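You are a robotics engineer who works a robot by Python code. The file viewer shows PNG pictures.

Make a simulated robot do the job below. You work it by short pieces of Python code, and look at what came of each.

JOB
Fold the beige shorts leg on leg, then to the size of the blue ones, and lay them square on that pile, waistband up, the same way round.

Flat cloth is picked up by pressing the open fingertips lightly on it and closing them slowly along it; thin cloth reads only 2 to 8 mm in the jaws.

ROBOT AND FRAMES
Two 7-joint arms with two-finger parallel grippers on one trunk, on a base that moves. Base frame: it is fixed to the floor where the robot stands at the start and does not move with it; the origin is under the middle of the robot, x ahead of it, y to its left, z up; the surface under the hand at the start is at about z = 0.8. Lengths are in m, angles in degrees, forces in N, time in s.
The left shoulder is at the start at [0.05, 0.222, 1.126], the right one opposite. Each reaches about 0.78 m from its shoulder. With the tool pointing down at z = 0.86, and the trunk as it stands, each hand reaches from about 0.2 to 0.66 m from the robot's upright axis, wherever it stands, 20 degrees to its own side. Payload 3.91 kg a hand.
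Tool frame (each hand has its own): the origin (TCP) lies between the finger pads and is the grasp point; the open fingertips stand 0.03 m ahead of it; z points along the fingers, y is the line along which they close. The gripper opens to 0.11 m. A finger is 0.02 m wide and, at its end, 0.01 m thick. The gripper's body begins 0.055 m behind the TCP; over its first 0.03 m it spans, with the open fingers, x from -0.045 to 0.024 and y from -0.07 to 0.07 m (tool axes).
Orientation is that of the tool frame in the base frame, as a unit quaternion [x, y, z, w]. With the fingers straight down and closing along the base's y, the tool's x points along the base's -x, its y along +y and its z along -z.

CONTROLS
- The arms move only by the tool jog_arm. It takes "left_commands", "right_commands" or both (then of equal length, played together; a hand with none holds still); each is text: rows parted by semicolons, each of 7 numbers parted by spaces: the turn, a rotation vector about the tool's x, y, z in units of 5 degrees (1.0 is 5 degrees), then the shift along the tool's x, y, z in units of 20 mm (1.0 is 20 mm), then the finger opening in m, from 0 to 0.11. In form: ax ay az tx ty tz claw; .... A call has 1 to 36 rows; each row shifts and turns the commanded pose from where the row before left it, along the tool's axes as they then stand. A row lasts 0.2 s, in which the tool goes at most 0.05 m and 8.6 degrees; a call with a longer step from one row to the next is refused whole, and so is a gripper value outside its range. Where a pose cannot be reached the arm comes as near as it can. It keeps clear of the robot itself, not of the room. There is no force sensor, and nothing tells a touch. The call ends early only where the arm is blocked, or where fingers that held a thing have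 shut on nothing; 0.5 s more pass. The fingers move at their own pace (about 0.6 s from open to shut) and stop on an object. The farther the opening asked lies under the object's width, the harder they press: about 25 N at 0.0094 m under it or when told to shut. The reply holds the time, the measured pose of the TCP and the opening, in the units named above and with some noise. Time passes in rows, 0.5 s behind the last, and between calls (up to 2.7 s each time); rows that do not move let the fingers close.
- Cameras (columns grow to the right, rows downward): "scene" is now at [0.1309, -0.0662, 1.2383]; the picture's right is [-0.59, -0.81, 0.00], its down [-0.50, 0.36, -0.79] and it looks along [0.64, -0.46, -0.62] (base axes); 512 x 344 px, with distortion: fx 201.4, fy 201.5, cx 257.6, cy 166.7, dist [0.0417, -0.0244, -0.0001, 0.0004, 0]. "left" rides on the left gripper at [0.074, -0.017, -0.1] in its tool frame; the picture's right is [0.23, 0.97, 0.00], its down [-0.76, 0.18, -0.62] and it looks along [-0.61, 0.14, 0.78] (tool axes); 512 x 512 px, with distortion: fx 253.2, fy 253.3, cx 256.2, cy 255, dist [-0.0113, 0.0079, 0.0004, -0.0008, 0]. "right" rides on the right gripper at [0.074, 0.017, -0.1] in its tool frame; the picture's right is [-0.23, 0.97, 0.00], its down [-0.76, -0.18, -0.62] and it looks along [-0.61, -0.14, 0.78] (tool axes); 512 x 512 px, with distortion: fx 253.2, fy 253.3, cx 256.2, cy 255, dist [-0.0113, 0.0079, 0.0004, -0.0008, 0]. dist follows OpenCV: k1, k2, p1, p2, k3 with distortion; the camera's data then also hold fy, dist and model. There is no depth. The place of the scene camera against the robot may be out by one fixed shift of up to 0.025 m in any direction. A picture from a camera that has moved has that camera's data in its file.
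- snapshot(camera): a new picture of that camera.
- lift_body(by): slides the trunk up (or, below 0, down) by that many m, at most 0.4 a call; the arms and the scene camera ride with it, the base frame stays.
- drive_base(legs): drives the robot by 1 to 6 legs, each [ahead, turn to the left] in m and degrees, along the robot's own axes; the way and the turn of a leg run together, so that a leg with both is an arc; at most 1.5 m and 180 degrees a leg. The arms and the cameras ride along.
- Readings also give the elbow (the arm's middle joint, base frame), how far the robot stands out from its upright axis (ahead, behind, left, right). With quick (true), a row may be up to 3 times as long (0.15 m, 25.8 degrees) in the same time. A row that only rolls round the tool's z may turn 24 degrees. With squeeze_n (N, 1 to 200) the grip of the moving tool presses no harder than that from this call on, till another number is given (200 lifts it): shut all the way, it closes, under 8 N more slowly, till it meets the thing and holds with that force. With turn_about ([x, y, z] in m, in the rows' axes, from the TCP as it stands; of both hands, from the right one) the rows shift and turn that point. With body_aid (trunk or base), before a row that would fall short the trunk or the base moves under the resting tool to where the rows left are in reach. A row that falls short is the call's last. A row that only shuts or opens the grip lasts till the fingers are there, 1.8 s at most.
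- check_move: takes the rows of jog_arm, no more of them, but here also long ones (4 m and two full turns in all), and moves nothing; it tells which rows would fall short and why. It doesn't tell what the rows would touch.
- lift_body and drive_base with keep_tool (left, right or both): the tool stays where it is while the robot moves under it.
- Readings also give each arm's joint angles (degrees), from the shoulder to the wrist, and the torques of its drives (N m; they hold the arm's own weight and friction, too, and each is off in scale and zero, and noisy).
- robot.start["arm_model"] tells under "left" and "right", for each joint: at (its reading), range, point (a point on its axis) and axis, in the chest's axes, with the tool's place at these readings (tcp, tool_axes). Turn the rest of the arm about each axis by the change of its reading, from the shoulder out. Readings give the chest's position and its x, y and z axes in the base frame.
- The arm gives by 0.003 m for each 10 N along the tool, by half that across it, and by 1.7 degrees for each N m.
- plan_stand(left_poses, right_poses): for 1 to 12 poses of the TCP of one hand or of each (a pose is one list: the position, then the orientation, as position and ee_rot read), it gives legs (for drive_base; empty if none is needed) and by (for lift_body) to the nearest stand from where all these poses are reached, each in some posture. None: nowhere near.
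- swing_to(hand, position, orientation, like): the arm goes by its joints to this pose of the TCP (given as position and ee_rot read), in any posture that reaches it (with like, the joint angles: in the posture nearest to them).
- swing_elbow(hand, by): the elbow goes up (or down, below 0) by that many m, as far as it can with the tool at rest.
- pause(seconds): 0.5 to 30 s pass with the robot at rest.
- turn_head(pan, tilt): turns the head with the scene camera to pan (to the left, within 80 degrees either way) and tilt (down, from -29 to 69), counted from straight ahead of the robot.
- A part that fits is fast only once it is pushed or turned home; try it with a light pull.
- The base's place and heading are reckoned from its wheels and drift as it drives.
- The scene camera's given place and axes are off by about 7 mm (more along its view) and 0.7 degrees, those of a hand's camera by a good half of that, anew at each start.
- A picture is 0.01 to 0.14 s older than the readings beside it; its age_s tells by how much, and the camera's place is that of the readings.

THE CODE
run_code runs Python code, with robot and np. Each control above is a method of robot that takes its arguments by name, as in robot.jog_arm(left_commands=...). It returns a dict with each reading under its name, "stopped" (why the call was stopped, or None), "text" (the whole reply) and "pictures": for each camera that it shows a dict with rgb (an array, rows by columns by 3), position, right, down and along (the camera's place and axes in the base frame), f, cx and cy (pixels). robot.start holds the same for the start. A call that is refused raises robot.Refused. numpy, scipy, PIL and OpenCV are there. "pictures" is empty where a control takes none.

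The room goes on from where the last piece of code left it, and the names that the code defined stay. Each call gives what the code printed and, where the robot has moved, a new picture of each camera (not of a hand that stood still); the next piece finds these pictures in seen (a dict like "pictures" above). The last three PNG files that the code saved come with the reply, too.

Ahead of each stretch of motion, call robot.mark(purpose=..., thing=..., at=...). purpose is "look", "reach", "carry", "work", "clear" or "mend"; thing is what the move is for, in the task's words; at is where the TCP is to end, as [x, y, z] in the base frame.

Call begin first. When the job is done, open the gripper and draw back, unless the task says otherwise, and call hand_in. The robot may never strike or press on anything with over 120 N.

Request:
begin()

```text
The code runs in /workdir/runs/start0.
time_s: 0.0
left_position: [0.4024, -0.0331, 1.1728]
left_ee_rot: [-0.001, 1.0, 0.0, 0.0]
left_gripper_width: 0.1098
left_joint angles: [129.8, 4.2, -98.6, 72.7, 129.4, -97.1, 68.0]
left_joint torques: [9.64, 2.65, 5.27, -3.48, 0.09, -0.03, -0.02]
left_elbow: [0.281, 0.225, 1.314]
right_position: [0.2881, -0.3658, 1.1097]
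right_ee_rot: [0.0, 1.0, 0.0, 0.001]
right_gripper_width: 0.1098
right_joint angles: [15.9, 111.7, 8.7, 120.0, -58.9, 99.9, -148.7]
right_joint torques: [3.69, 11.53, 5.53, -3.19, 0.04, -0.01, -0.08]
right_elbow: [0.038, -0.498, 1.24]
trunk travel left (down, up): [-0.368, 0.115]
robot x, y, heading: [0.0012, -0.0017, 0.1]
stands out: [0.45, 0.29, 0.29, 0.57]
chest position: [0.0, -0.0, 1.1259]
chest axes: [[1.0, 0.0, 0.0], [0.0, 1.0, 0.0], [0.0, 0.0, 1.0]]
head pan, tilt: [-36.0, 38.0]
at 0 s; pictures: scene, right, left
```

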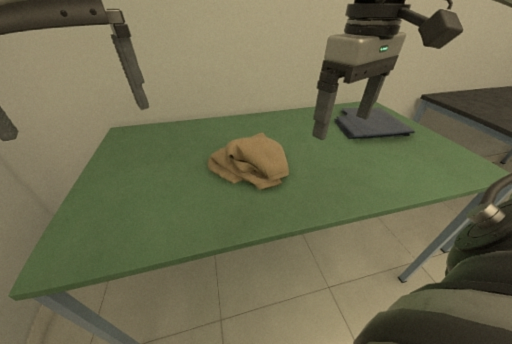

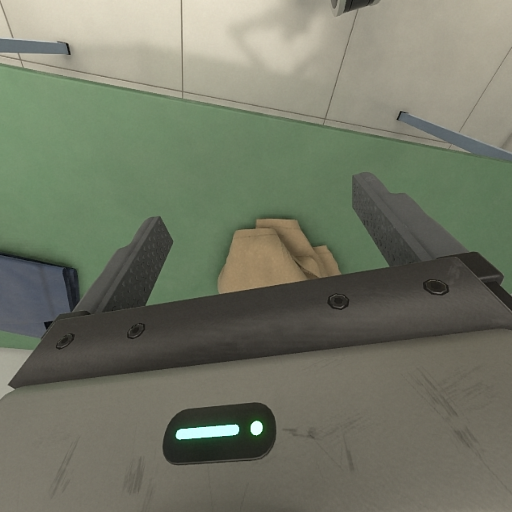

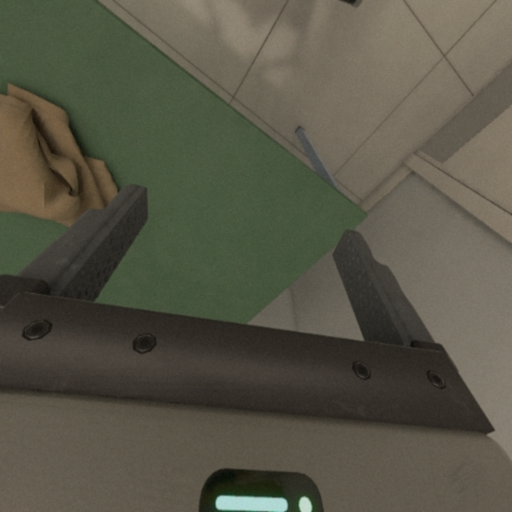

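```python
import numpy as np, cv2, json
from PIL import Image
s=robot.start
for k,v in s.items():
    if k not in('pictures','text'):
        print(k, v)
for k,p in s['pictures'].items():
    print(k,{a:(b if a!='rgb' else b.shape) for a,b in p.items()})
im=s['pictures']['scene']['rgb']
Image.fromarray(im).resize((1536,1032),Image.LANCZOS).save('a.png')
print([m for m in dir(robot) if not m.startswith('_')])
```

```text
stopped None
time_s 0.0
left_position [0.4024, -0.0331, 1.1728]
left_ee_rot [-0.001, 1.0, 0.0, 0.0]
left_gripper_width 0.1098
left_joint angles [129.8, 4.2, -98.6, 72.7, 129.4, -97.1, 68.0]
left_joint torques [9.64, 2.65, 5.27, -3.48, 0.09, -0.03, -0.02]
left_elbow [0.281, 0.225, 1.314]
right_position [0.2881, -0.3658, 1.1097]
right_ee_rot [0.0, 1.0, 0.0, 0.001]
right_gripper_width 0.1098
right_joint angles [15.9, 111.7, 8.7, 120.0, -58.9, 99.9, -148.7]
right_joint torques [3.69, 11.53, 5.53, -3.19, 0.04, -0.01, -0.08]
right_elbow [0.038, -0.498, 1.24]
trunk travel left (down, up) [-0.368, 0.115]
robot x, y, heading [0.0012, -0.0017, 0.1]
stands out [0.45, 0.29, 0.29, 0.57]
chest position [0.0, -0.0, 1.1259]
chest axes [[1.0, 0.0, 0.0], [0.0, 1.0, 0.0], [0.0, 0.0, 1.0]]
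head pan, tilt [-36.0, 38.0]
arm_model {'left': {'at': [129.77, 4.25, -98.61, 72.71, 129.35, -97.12, 67.98], 'range': [[-66.0, 170.0], [-23.0, 147.0], [-147.0, 147.0], [2.0, 144.0], [-164.0, 164.0], [-115.0, 115.0], [-172.0, 172.0]], 'point': [[0.05, 0.1578, 0.0], [0.05, 0.2222, 0.0], [0.1184, 0.2288, 0.057], [0.2812, 0.2246, 0.1885], [0.3293, 0.1471, 0.2125], [0.4023, -0.033, 0.2369], [0.4023, -0.033, 0.1819]], 'axis': [[0.0, -1.0, 0.0], [-0.6397, 0.0, 0.7686], [-0.7665, -0.074, -0.6379], [0.624, 0.1492, -0.7671], [-0.3729, 0.9195, -0.1245], [-0.9267, -0.3759, -0.0003], [-0.0005, 0.0005, 1.0]], 'slides': [False, False, False, False, False, False, False], 'tcp': [0.4024, -0.0331, 0.0469], 'tool_axes': [[-1.0, -0.001, -0.0005], [-0.001, 1.0, -0.0005], [0.0005, -0.0005, -1.0]]}, 'right': {'at': [15.85, 111.65, 8.65, 119.96, -58.88, 99.94, -148.67], 'range': [[-66.0, 170.0], [-23.0, 147.0], [-147.0, 147.0], [2.0, 144.0], [-164.0, 164.0], [-115.0, 115.0], [-172.0, 172.0]], 'point': [[0.05, -0.1578, 0.0], [0.05, -0.2222, 0.0], [0.041, -0.3052, 0.0317], [0.0383, -0.4977, 0.1137], [0.1232, -0.4661, 0.1399], [0.2879, -0.3658, 0.1738], [0.288, -0.3658, 0.1188]], 'axis': [[0.0, -1.0, 0.0], [-0.962, 0.0, -0.2732], [-0.1008, -0.9294, 0.355], [-0.3957, 0.3648, 0.8428], [0.8412, 0.5122, 0.1732], [-0.52, 0.8542, -0.0006], [0.0009, -0.0002, -1.0]], 'slides': [False, False, False, False, False, False, False], 'tcp': [0.2881, -0.3658, -0.0162], 'tool_axes': [[-1.0, 0.0, -0.0009], [0.0, 1.0, -0.0002], [0.0009, -0.0002, -1.0]]}}
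scene {'position': array([ 0.1309, -0.0662,  1.2383]), 'right': array([-0.5881, -0.8088,  0.    ]), 'down': array([-0.498 ,  0.3621, -0.7879]), 'along': array([ 0.6373, -0.4634, -0.6157]), 'f': 201.4, 'cx': 257.6, 'cy': 166.7, 'fy': 201.5, 'dist': array([ 0.0417, -0.0244, -0.0001,  0.0004,  0.    ]), 'model': 'radial', 'age_s': 0.016, 'rgb': (344, 512, 3)}
right {'position': array([ 0.2141, -0.3479,  1.2097]), 'right': array([2.264e-01, 9.740e-01, 3.000e-04]), 'down': array([ 0.7619, -0.1773,  0.6229]), 'along': array([ 0.6068, -0.1409, -0.7823]), 'f': 253.2, 'cx': 256.2, 'cy': 255.0, 'fy': 253.3, 'dist': array([-0.0113,  0.0079,  0.0004, -0.0008,  0.    ]), 'model': 'radial', 'age_s': 0.036, 'rgb': (512, 512, 3)}
left {'position': array([ 0.3284, -0.0503,  1.2733]), 'right': array([-0.2289,  0.9734,  0.    ]), 'down': array([0.7616, 0.1791, 0.6228]), 'along': array([ 0.6062,  0.1425, -0.7824]), 'f': 253.2, 'cx': 256.2, 'cy': 255.0, 'fy': 253.3, 'dist': array([-0.0113,  0.0079,  0.0004, -0.0008,  0.    ]), 'model': 'radial', 'age_s': 0.028, 'rgb': (512, 512, 3)}
['Refused', 'start']
at 0 s; pictures: a.png
```

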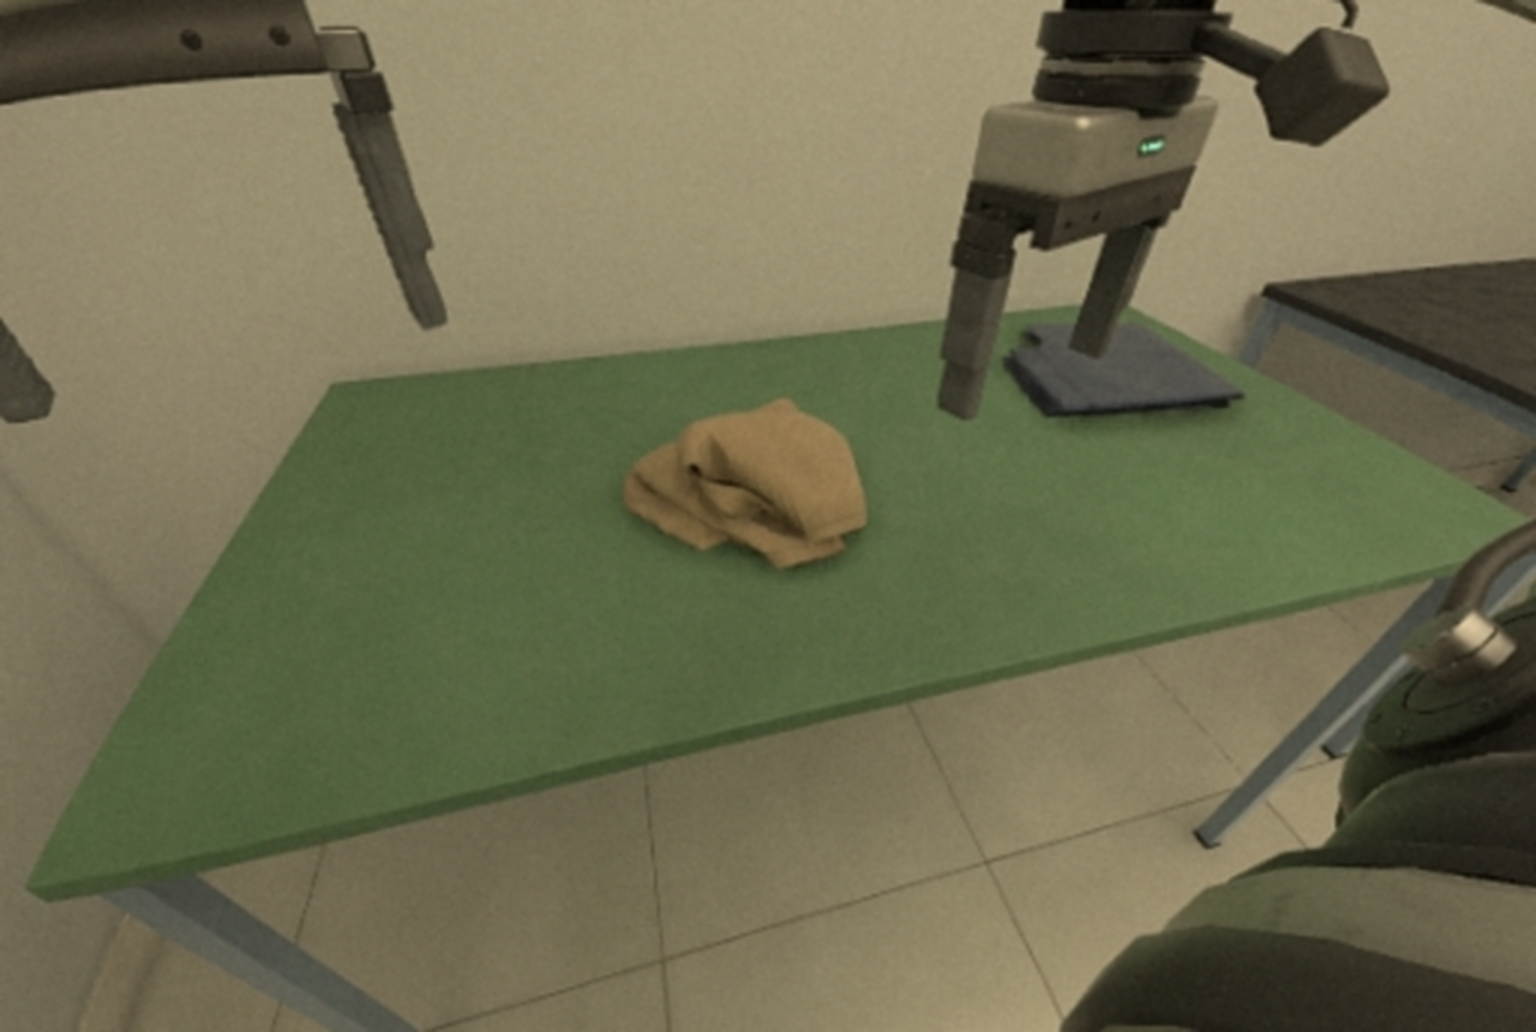

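```python
from scipy.spatial.transform import Rotation as Rot, Slerp
def Kof(p): return np.array([[p['f'],0,p['cx']],[0,p.get('fy',p['f']),p['cy']],[0,0,1.]])
def Rof(p): return np.stack([p['right'],p['down'],p['along']],1)
def ray(p,uv):
    n=cv2.undistortPoints(np.array(uv,float).reshape(-1,1,2),Kof(p),np.array(p['dist'],float)).reshape(-1,2)
    d=np.c_[n,np.ones(len(n))]@Rof(p).T
    return d/np.linalg.norm(d,axis=1,keepdims=True)
def onz(p,uv,z):
    d=ray(p,uv); o=np.array(p['position'])
    t=(z-o[2])/d[:,2]
    return o+d*t[:,None]
def proj(p,X):
    X=np.array(X,float).reshape(-1,3)
    c=(X-np.array(p['position']))@Rof(p)
    x=c[:,0]/c[:,2]; y=c[:,1]/c[:,2]
    k1,k2,p1,p2,k3=p['dist']; r2=x*x+y*y
    rad=1+k1*r2+k2*r2**2+k3*r2**3
    xd=x*rad+2*p1*x*y+p2*(r2+2*x*x); yd=y*rad+p1*(r2+2*y*y)+2*p2*x*y
    uv=np.c_[p['f']*xd+p['cx'],p.get('fy',p['f'])*yd+p['cy']]
    bad=(c[:,2]<=0.01)|(r2>3.2)
    uv[bad]=-1e4
    return uv
def tri(obs):
    A=np.zeros((3,3));b=np.zeros(3);L=[]
    for p,uv in obs:
        d=ray(p,[uv])[0];o=np.array(p['position']);M=np.eye(3)-np.outer(d,d);A+=M;b+=M@o;L.append((M,o))
    X=np.linalg.solve(A,b)
    return X,[float(np.linalg.norm(M@(X-o))) for M,o in L]
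P0=robot.start['pictures']
sc=P0['scene']
cs=np.array([[28,886],[331,384],[1122,304],[1530,520]])/3
for z in (0.78,0.8,0.82): print(z,onz(sc,cs,z).round(3).tolist())
print(tri([(sc,cs[0]),(P0['left'],(367,213))]))
print(onz(P0['left'],[(367,213),(100,0),(245,324)],0.8))
print(onz(P0['right'],[(0,64),(511,162)],0.8))
print(onz(sc,np.array([[625,490],[785,568],[866,520],[785,400],[1005,360],[1050,414],[1242,396],[1140,325]])/3,0.81).round(3))
```

```text
0.78 [[0.558, 0.253, 0.78], [1.265, -0.016, 0.78], [0.713, -1.377, 0.78], [0.052, -1.107, 0.78]]
0.8 [[0.54, 0.239, 0.8], [1.216, -0.018, 0.8], [0.687, -1.32, 0.8], [0.055, -1.062, 0.8]]
0.82 [[0.521, 0.225, 0.82], [1.166, -0.021, 0.82], [0.662, -1.263, 0.82], [0.059, -1.016, 0.82]]
(array([0.52311492, 0.22673984, 0.81801549]), [0.0004184923303245037, 0.0004184923303245323])
[[ 0.53084201  0.2382053   0.8       ]
 [ 0.3216462  -0.26430581  0.8       ]
 [ 0.96484646  0.06425383  0.8       ]]
[[ 0.15036561 -0.67169103  0.8       ]
 [ 0.43859519  0.0204888   0.8       ]]
[[ 0.692 -0.26   0.81 ]
 [ 0.477 -0.333  0.81 ]
 [ 0.485 -0.451  0.81 ]
 [ 0.755 -0.542  0.81 ]
 [ 0.651 -0.909  0.81 ]
 [ 0.505 -0.815  0.81 ]
 [ 0.373 -1.08   0.81 ]
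 [ 0.599 -1.219  0.81 ]]
at 0 s; pictures: none, as the robot has not moved
```

```python
def snap(cam,n=4):
    ps=[robot.snapshot(camera=cam)['pictures'][cam] for _ in range(n)]
    p=dict(ps[-1]); p['rgb']=np.mean([q['rgb'].astype(float) for q in ps],0).round().astype(np.uint8)
    for k in ('position','right','down','along'): p[k]=np.mean([q[k] for q in ps],0)
    return p
TH=np.radians(-20.0)
U=np.array([np.cos(TH),np.sin(TH),0]);V=np.array([-np.sin(TH),np.cos(TH),0]);Z=np.array([0,0,1.])
def W(u,v,z): return u*U+v*V+z*Z
def T(X):
    X=np.array(X,float); return np.stack([X@U,X@V,X[...,2]],-1)
def ortho(p,u0,u1,v0,v1,z=0.8,res=0.001,grid=0.05,gain=1.0):
    # up = +u, left = +v
    us=np.arange(u1,u0,-res); vs=np.arange(v1,v0,-res)
    uu,vv=np.meshgrid(us,vs,indexing='ij')
    X=uu[...,None]*U+vv[...,None]*V+z*Z
    uv=proj(p,X.reshape(-1,3)).reshape(len(us),len(vs),2).astype(np.float32)
    im=cv2.remap(p['rgb'],uv[...,0],uv[...,1],cv2.INTER_CUBIC)
    im=np.clip(im.astype(float)*gain,0,255).astype(np.uint8)
    if grid:
        for u in np.arange(np.ceil(u0/grid)*grid,u1,grid):
            r=int(round((u1-u)/res))
            cv2.putText(im,'%.2f'%u,(2,r+4),cv2.FONT_HERSHEY_SIMPLEX,0.4,(255,255,0),1)
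            for v in np.arange(np.ceil(v0/grid)*grid,v1,grid):
                c=int(round((v1-v)/res)); cv2.drawMarker(im,(c,r),(255,255,255),cv2.MARKER_CROSS,5,1)
        for v in np.arange(np.ceil(v0/grid)*grid,v1,grid):
            c=int(round((v1-v)/res)); cv2.putText(im,'%.2f'%v,(c-16,12),cv2.FONT_HERSHEY_SIMPLEX,0.38,(255,255,0),1)
    return im
def crop(p,x0,y0,x1,y1,s=4,gain=1.0,ticks=20):
    im=cv2.resize(p['rgb'][y0:y1,x0:x1],None,fx=s,fy=s,interpolation=cv2.INTER_CUBIC)
    im=np.clip(im.astype(float)*gain,0,255).astype(np.uint8)
    if ticks:
        for x in range(int(np.ceil(x0/ticks))*ticks,x1,ticks):
            c=int((x-x0+.5)*s); cv2.line(im,(c,0),(c,6),(255,255,0),1); cv2.putText(im,str(x),(c-12,18),cv2.FONT_HERSHEY_SIMPLEX,0.38,(255,255,0),1)
        for y in range(int(np.ceil(y0/ticks))*ticks,y1,ticks):
            r=int((y-y0+.5)*s); cv2.line(im,(0,r),(6,r),(255,255,0),1); cv2.putText(im,str(y),(8,r+4),cv2.FONT_HERSHEY_SIMPLEX,0.38,(255,255,0),1)
    return im
def save(im,n): Image.fromarray(im).save(n)
s0=snap('scene',8); r0=snap('right',6); l0=snap('left',6)
save(ortho(s0,0.35,1.2,-1.05,0.5,0.805,0.00125,0.1,1.3),'a.png')
save(crop(s0,195,120,305,200,10,1.4),'b.png')
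save(crop(l0,0,70,140,240,6,1.6),'c.png')
```

```text
at 0 s; pictures: a.png, b.png, c.png
```

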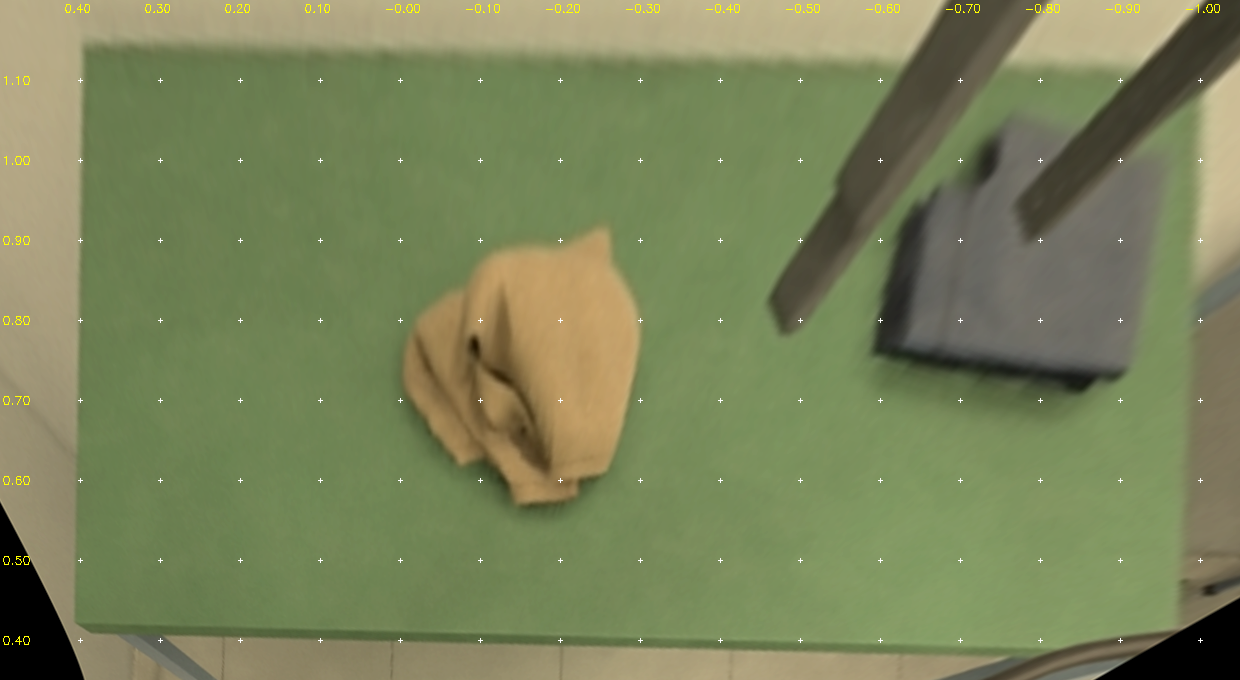

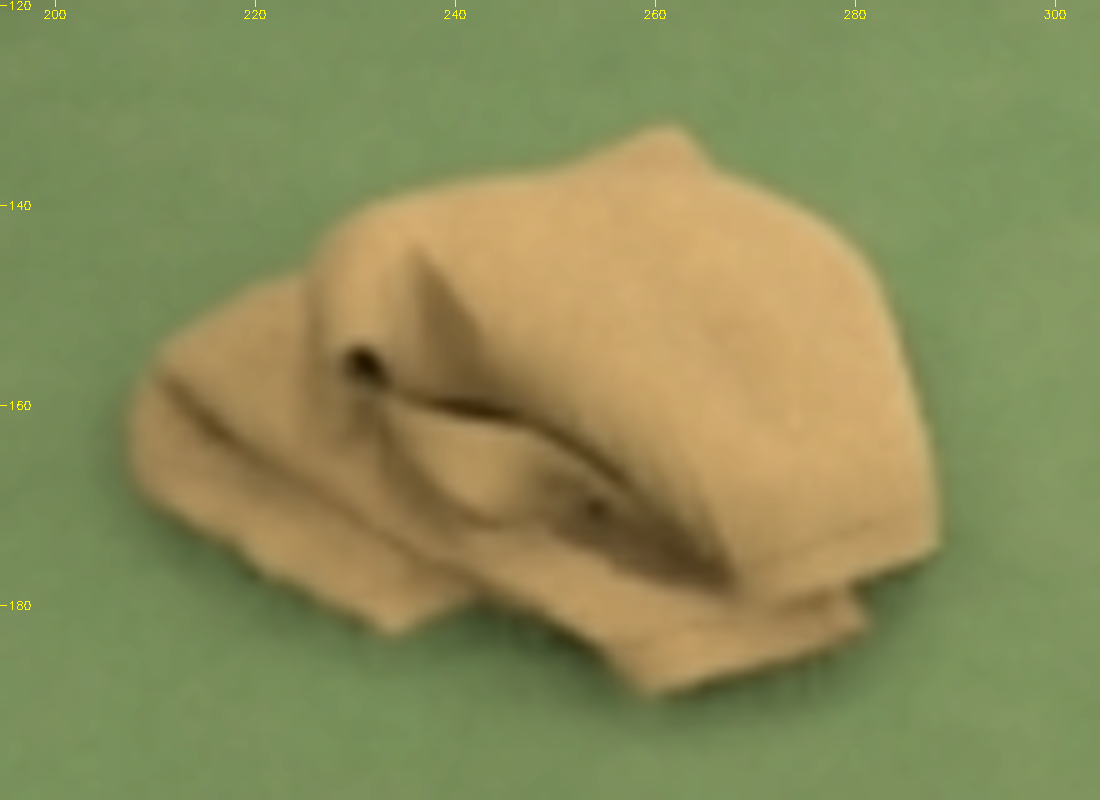

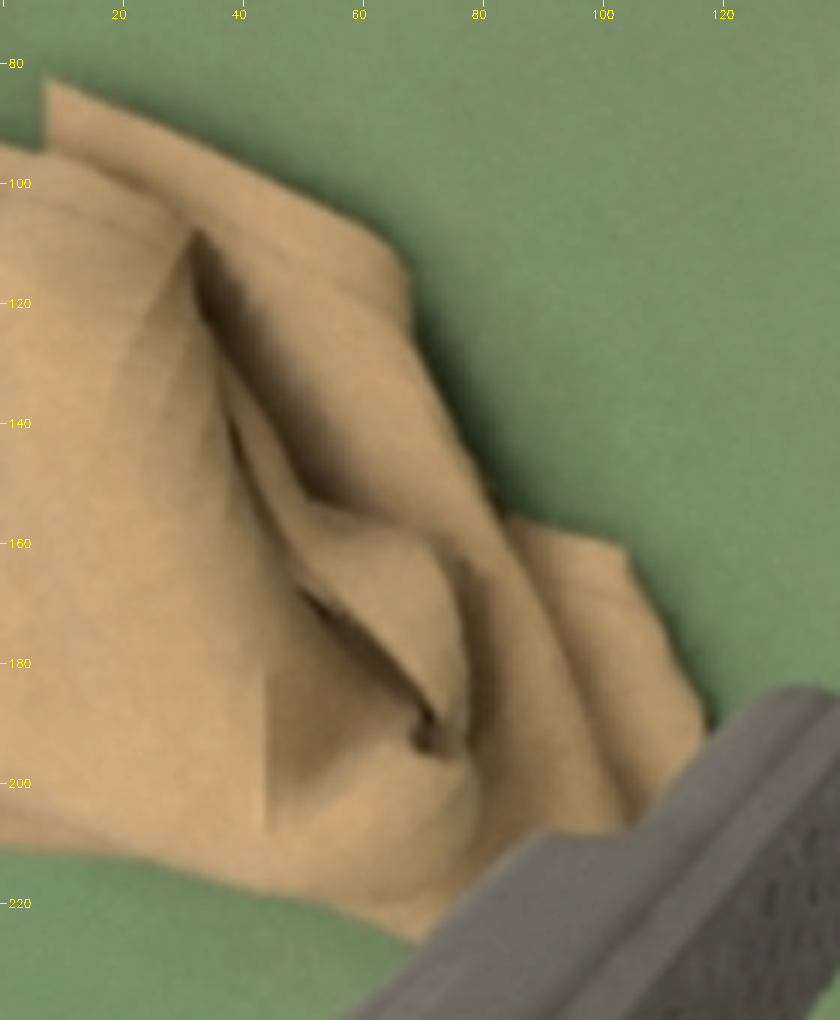

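```python
TH=np.radians(-21.2)
U=np.array([np.cos(TH),np.sin(TH),0]);V=np.array([-np.sin(TH),np.cos(TH),0])
save(crop(s0,325,95,425,150,11,1.8),'a.png')
save(crop(r0,0,240,110,350,8,2.0),'b.png')
save(crop(r0,205,205,350,300,7,1.3),'c.png')
print(onz(r0,[(335,12),(378,2)],0.05), onz(l0,[(358,5)],0.05))
print(T(onz(s0,cs,0.805)).round(3))
```

```text
[[ 0.16646255 -0.06664547  0.05      ]
 [ 0.17477964  0.07089027  0.05      ]] [[0.11738649 0.26322258 0.05      ]]
[[ 0.414  0.413  0.805]
 [ 1.129  0.418  0.805]
 [ 1.107 -0.971  0.805]
 [ 0.432 -0.959  0.805]]
at 0 s; pictures: a.png, b.png, c.png
```

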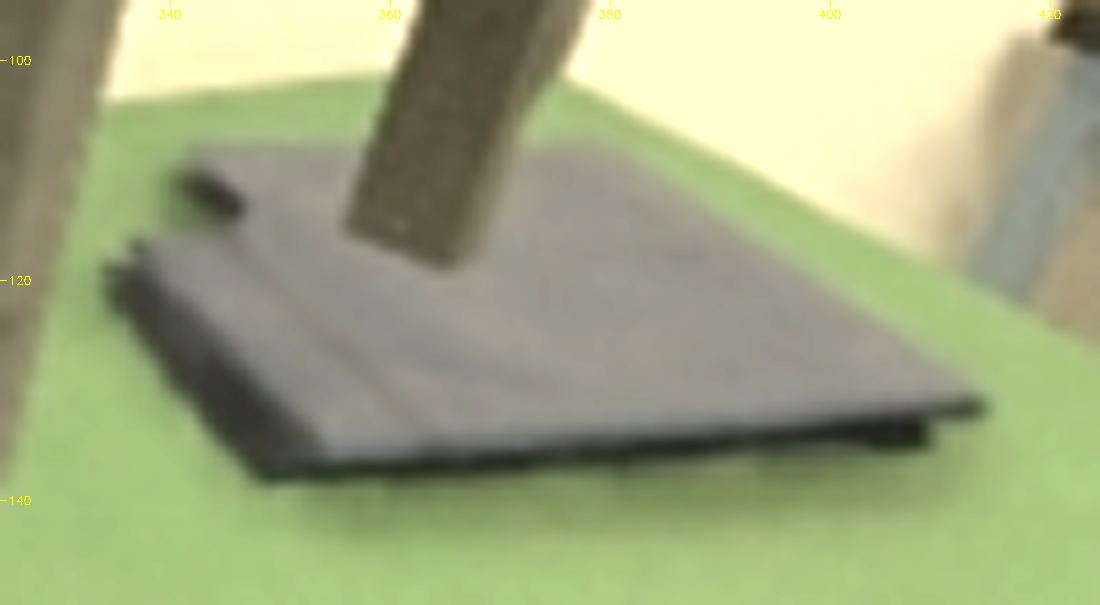

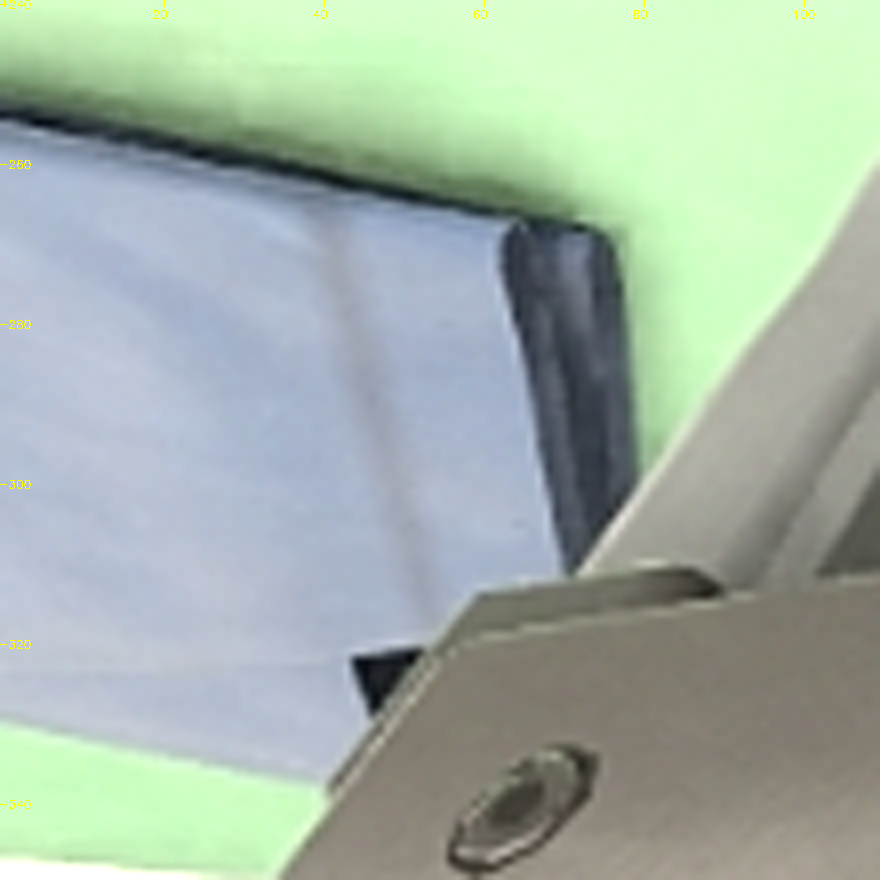

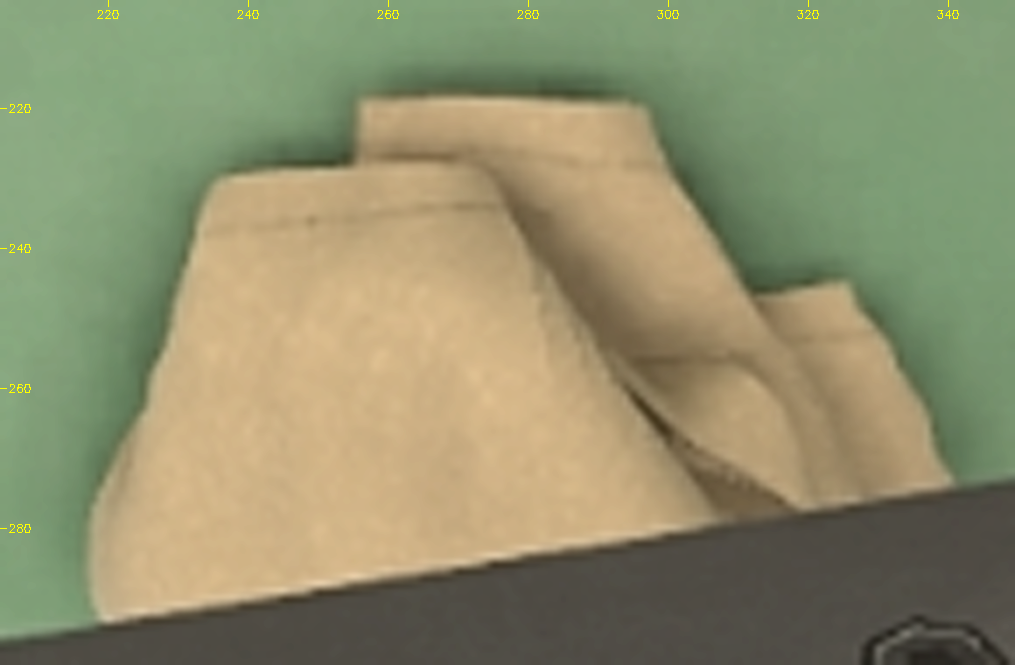

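```python
robot.mark(purpose="look",thing="table edge and beige shorts",at=[0.4024,-0.0331,1.1728])
r=robot.turn_head(pan=-8,tilt=62)
print(r['text'])
s1=snap('scene',4)
print({k:v for k,v in s1.items() if k!='rgb'})
save(crop(s1,0,0,512,344,2,1.3,40),'a.png')
```

```text
time_s: 1.3
left_position: [0.4024, -0.0331, 1.1729]
left_ee_rot: [-0.001, 1.0, 0.0, 0.0]
left_gripper_width: 0.1098
left_joint angles: [129.8, 4.2, -98.6, 72.7, 129.4, -97.1, 68.0]
left_joint torques: [9.49, 2.89, 4.97, -3.99, 0.15, -0.08, -0.04]
left_elbow: [0.281, 0.225, 1.314]
right_position: [0.2881, -0.3658, 1.1098]
right_ee_rot: [0.0, 1.0, 0.0, 0.001]
right_gripper_width: 0.1098
right_joint angles: [15.9, 111.7, 8.7, 120.0, -58.9, 99.9, -148.7]
right_joint torques: [3.52, 11.69, 5.74, -3.27, 0.06, 0.01, -0.04]
right_elbow: [0.038, -0.498, 1.24]
trunk travel left (down, up): [-0.368, 0.115]
robot x, y, heading: [0.0012, -0.0017, 0.1]
stands out: [0.45, 0.29, 0.29, 0.57]
chest position: [0.0, -0.0, 1.1259]
chest axes: [[1.0, 0.0, 0.0], [0.0, 1.0, 0.0], [0.0, 0.0, 1.0]]
head pan, tilt: [-8.1, 61.9]
{'position': array([ 0.1192, -0.0114,  1.1975]), 'right': array([-0.1414, -0.9899,  0.    ]), 'down': array([-0.8736,  0.1248, -0.4704]), 'along': array([ 0.4657, -0.0665, -0.8824]), 'f': 201.4, 'cx': 257.6, 'cy': 166.7, 'fy': 201.5, 'dist': array([ 0.0417, -0.0244, -0.0001,  0.0004,  0.    ]), 'model': 'radial', 'age_s': 0.016}
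at 1 s; pictures: scene, a.png
```

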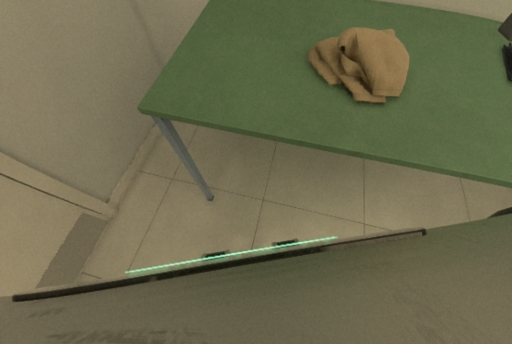

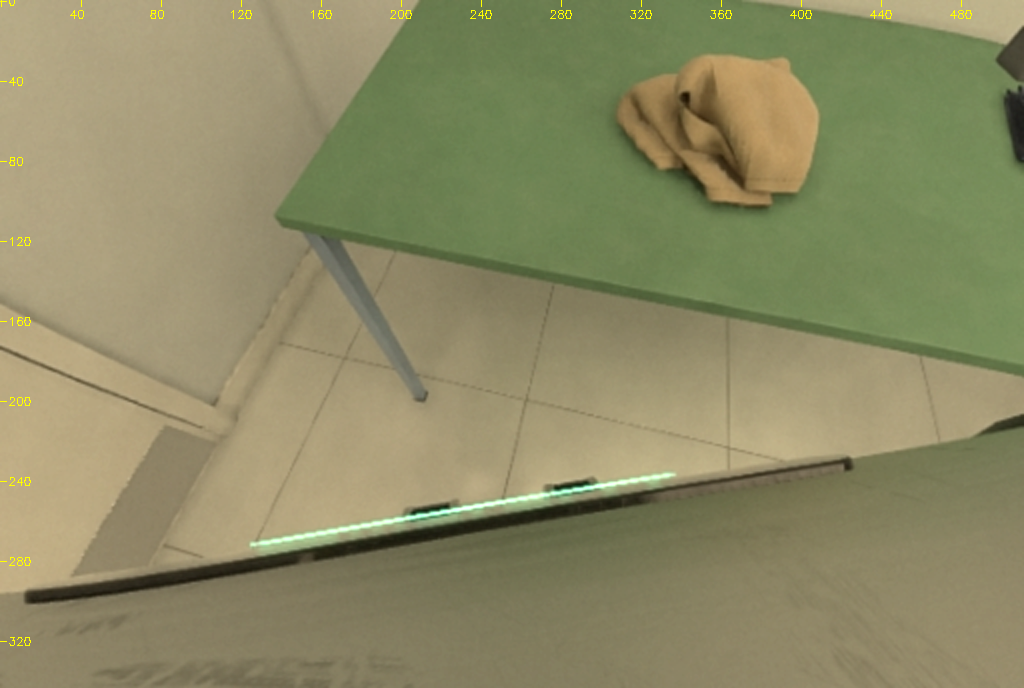

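```python
def integ(legs,x=0,y=0,h=0):
    h=np.radians(h)
    for d,a in legs:
        a=np.radians(a)
        c=d*(np.sinc(a/2/np.pi))
        x+=c*np.cos(h+a/2);y+=c*np.sin(h+a/2);h+=a
    return T([x,y,0])[:2].round(3),round(np.degrees(h),1)
print('wall',T(onz(s1,[(112,207),(150,135)],0.0)))
print('edge',T(onz(s1,[(139,107),(300,140),(511,180)],0.805)))
legs=[[0.03,-66],[0.18,0],[0.04,44.7]]
print(integ(legs,0.0012,-0.0017,0.1))
robot.mark(purpose="reach",thing="beige shorts",at=[0.49,-0.385,1.173])
r=robot.drive_base(legs=legs)
print(r['text'])
r=robot.turn_head(pan=0,tilt=45)
```

```text
wall [[0.27201567 0.96716985 0.        ]
 [0.81446075 0.99862894 0.        ]]
edge [[ 0.41991067  0.41781578  0.805     ]
 [ 0.41160417 -0.00183804  0.805     ]
 [ 0.40932649 -0.45045827  0.805     ]]
(array([ 0.194, -0.148]), np.float64(-21.2))
time_s: 8.2
left_position: [0.4881, -0.3869, 1.1727]
left_ee_rot: [0.184, 0.983, 0.0, 0.0]
left_gripper_width: 0.1098
left_joint angles: [129.7, 4.3, -98.5, 72.7, 129.2, -97.2, 68.0]
left_joint torques: [9.74, 2.78, 5.11, -2.86, 0.11, -0.1, -0.02]
left_elbow: [0.469, -0.103, 1.314]
right_position: [0.2606, -0.6557, 1.1096]
right_ee_rot: [0.184, 0.983, 0.0, 0.001]
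right_gripper_width: 0.1098
right_joint angles: [15.9, 111.5, 8.6, 120.0, -59.0, 100.0, -148.6]
right_joint torques: [3.19, 12.42, 5.82, -3.42, 0.11, -0.03, -0.08]
right_elbow: [-0.02, -0.688, 1.239]
trunk travel left (down, up): [-0.368, 0.115]
robot x, y, heading: [0.1278, -0.2123, -21.0]
stands out: [0.45, 0.29, 0.29, 0.57]
chest position: [0.1248, -0.2103, 1.1259]
chest axes: [[0.932, -0.3625, 0.0], [0.3625, 0.932, 0.0], [0.0, 0.0, 1.0]]
head pan, tilt: [-8.1, 61.9]
at 9 s; pictures: scene, right, left
```

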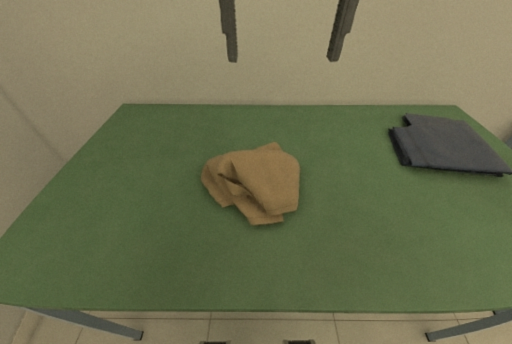

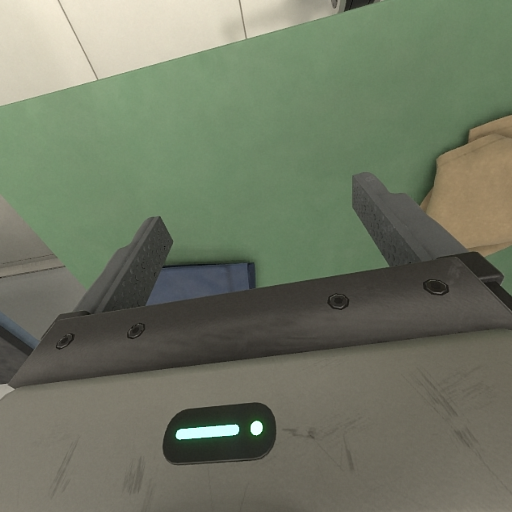

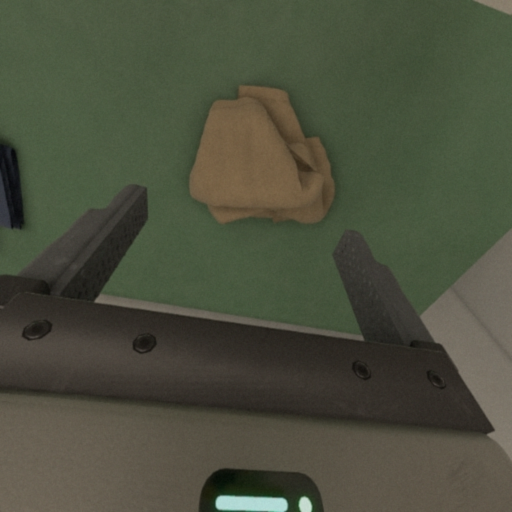

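```python
s2=snap('scene',10); r2=snap('right',8); l2=snap('left',12)
def enh(im,lo=None,hi=None):
    g=im.astype(float)
    b=cv2.GaussianBlur(g,(0,0),12)
    return np.clip(b+(g-b)*2.0,0,255).astype(np.uint8)
save(enh(crop(l2,175,70,350,240,6,1.9)),'a.png')
save(enh(crop(s2,190,130,315,235,8,1.7)),'b.png')
save(enh(crop(s2,380,105,512,185,8,2.3)),'c.png')
```

```text
at 9 s; pictures: a.png, b.png, c.png
```

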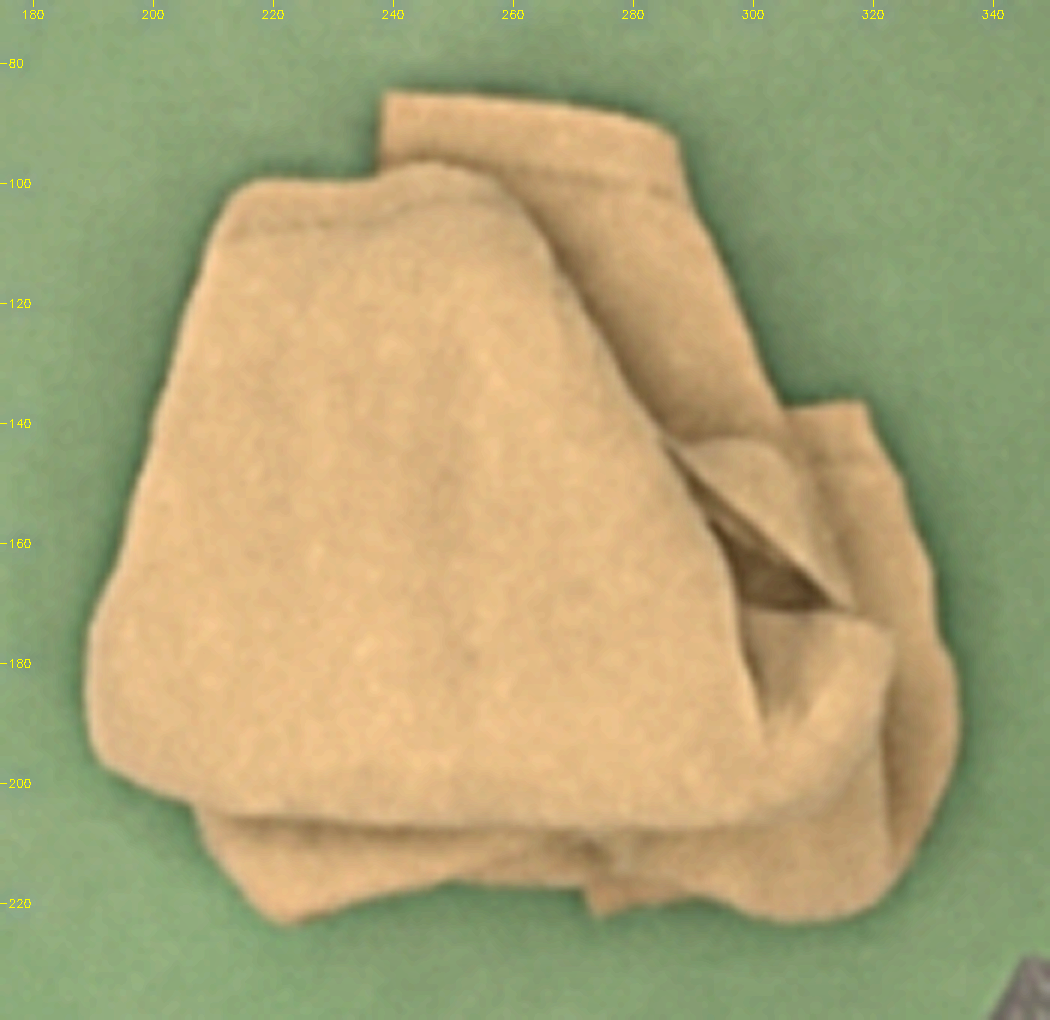

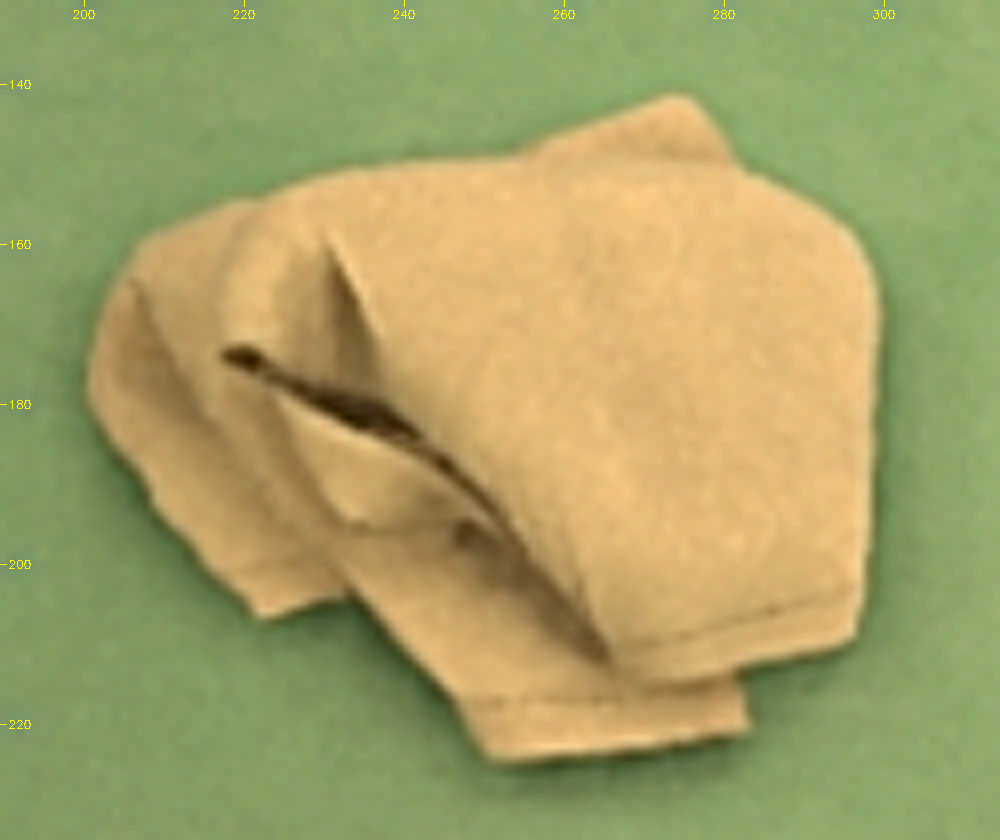

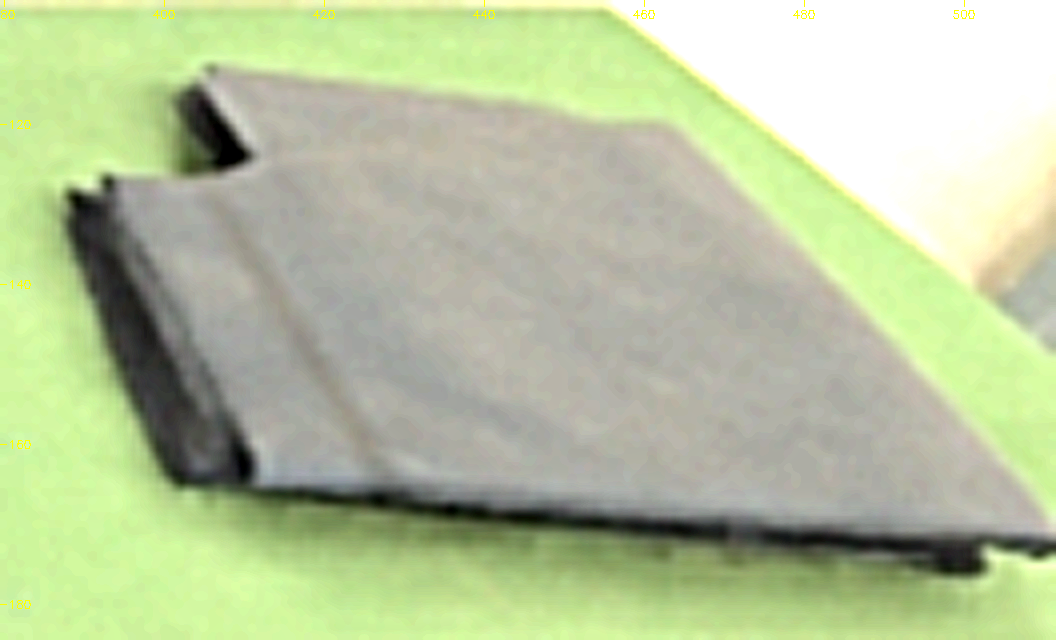

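```python
F={'A':[(s2,(283,220.5)),(l2,(238.7,85))],'B':[(s2,(250.5,224.5)),(l2,(286.5,93))],'C':[(s2,(222,206.5)),(l2,(318.5,137))],
'D':[(s2,(296.5,209)),(l2,(214,101))],'E':[(s2,(274,141.5)),(l2,(222,223.5))],'Bst':[(s2,(247,217)),(l2,(288,102))],'Cst':[(s2,(216.5,201)),(l2,(323,147))],
'Dst':[(s2,(297,203.5)),(l2,(210,110))],'G':[(s2,(218,174)),(l2,(317,171))]}
for k,o in F.items():
    X,e=tri(o);print(k,T(X).round(3),np.round(e,4))
save(enh(crop(r2,400,100,512,270,6,1.3)),'a.png')
save(enh(crop(r2,140,245,270,315,8,2.0)),'b.png')
save(ortho(s2,0.6,1.15,-1.0,-0.5,0.83,0.0005,0.05,2.0),'c.png')
```

```text
A [ 0.562 -0.212  0.835] [0.0063 0.0063]
B [ 0.556 -0.141  0.828] [0.0058 0.0058]
C [ 0.602 -0.072  0.827] [0.0045 0.0045]
D [ 0.59  -0.244  0.837] [0.006 0.006]
E [ 0.763 -0.2    0.892] [0.0062 0.0062]
Bst [ 0.565 -0.136  0.842] [0.0076 0.0076]
Cst [ 0.615 -0.059  0.831] [0.0054 0.0054]
Dst [ 0.602 -0.247  0.84 ] [0.0068 0.0068]
G [ 0.635 -0.073  0.901] [0.0087 0.0087]
at 9 s; pictures: a.png, b.png, c.png
```

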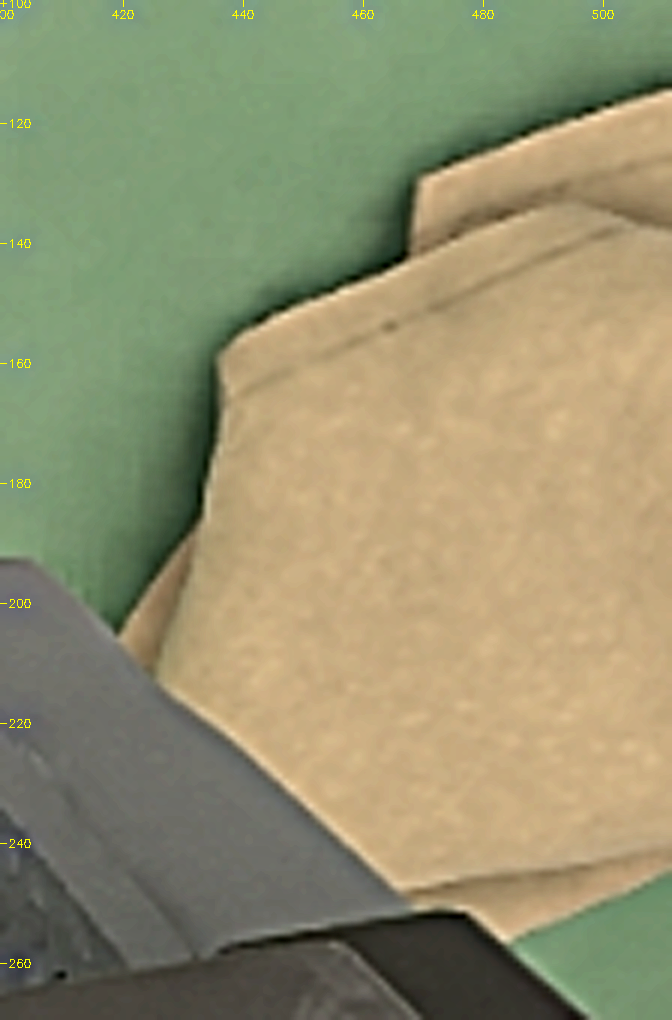

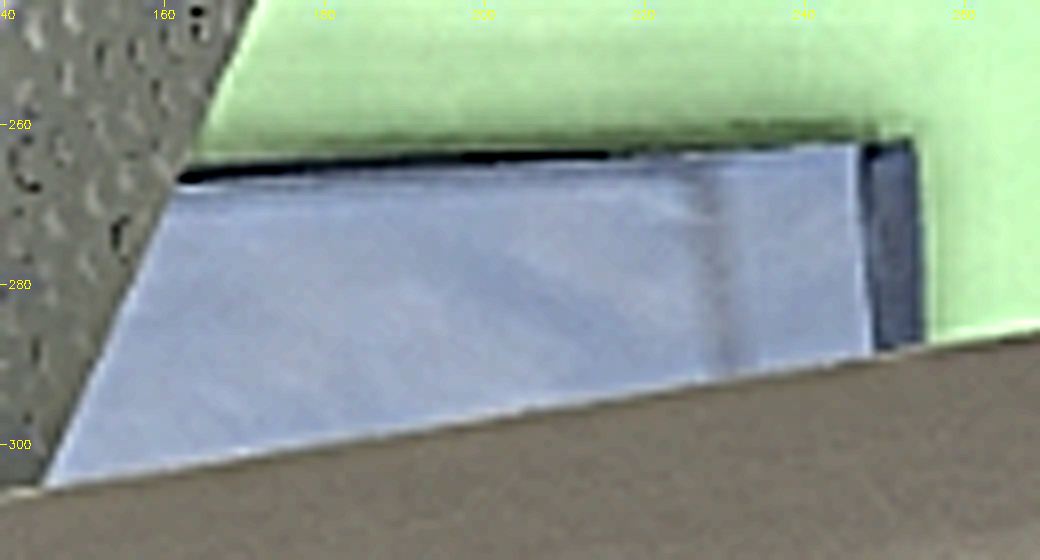

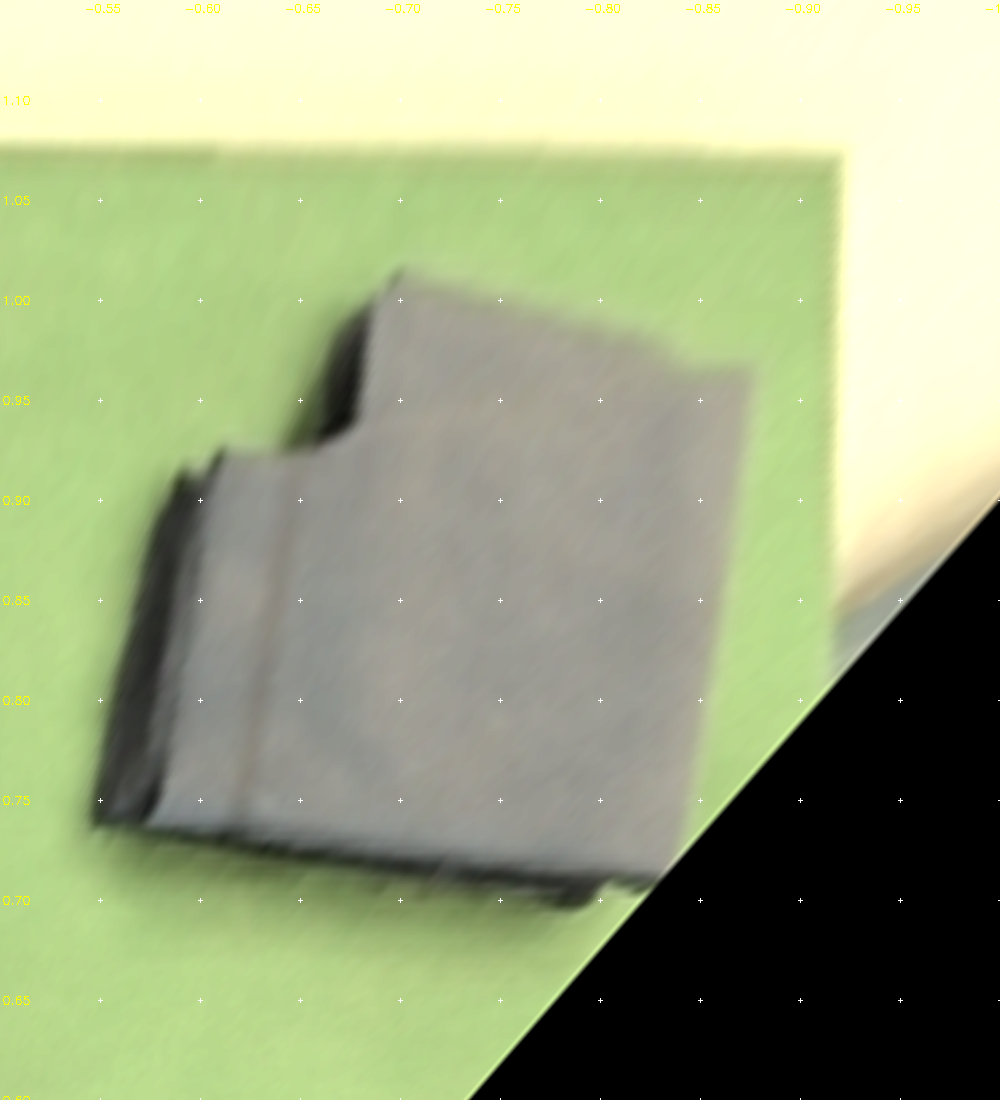

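```python
l2=snap('left',24)
im=crop(l2,195,190,335,235,10,2.0,10)
save(enh(im),'a.png')
save(enh(ortho(l2,0.5,0.95,-0.35,0.05,0.81,0.0004,0.05,1.9)),'b.png')
print(T(onz(l2,[(274,221.5),(222,223.5),(308,223)],0.81)))
print(tri([(l2,(238.7,85)),(r2,(469.3,129.3))]), T(tri([(l2,(238.7,85)),(r2,(469.3,129.3))])[0]))
print(T(tri([(s2,(283,220.5)),(r2,(469.3,129.3))])[0]),tri([(s2,(283,220.5)),(r2,(469.3,129.3))])[1])
print('dark table',T(onz(s0,[(422,96),(511,140),(511,87)],0.78)))
```

```text
[[ 0.78310547 -0.10123233  0.81      ]
 [ 0.81313468 -0.20763018  0.81      ]
 [ 0.77008115 -0.0298315   0.81      ]]
(array([ 0.4440335 , -0.40615681,  0.81001597]), [0.002123895868641999, 0.0021238958686419277]) [ 0.56085928 -0.21809624  0.81001597]
[ 0.56915208 -0.21061091  0.80692016] [0.008803592223597648, 0.00880359222359763]
dark table [[ 1.1600864  -1.38614625  0.78      ]
 [ 0.61164155 -1.29497889  0.78      ]
 [ 1.16365735 -2.24403814  0.78      ]]
at 9 s; pictures: a.png, b.png
```

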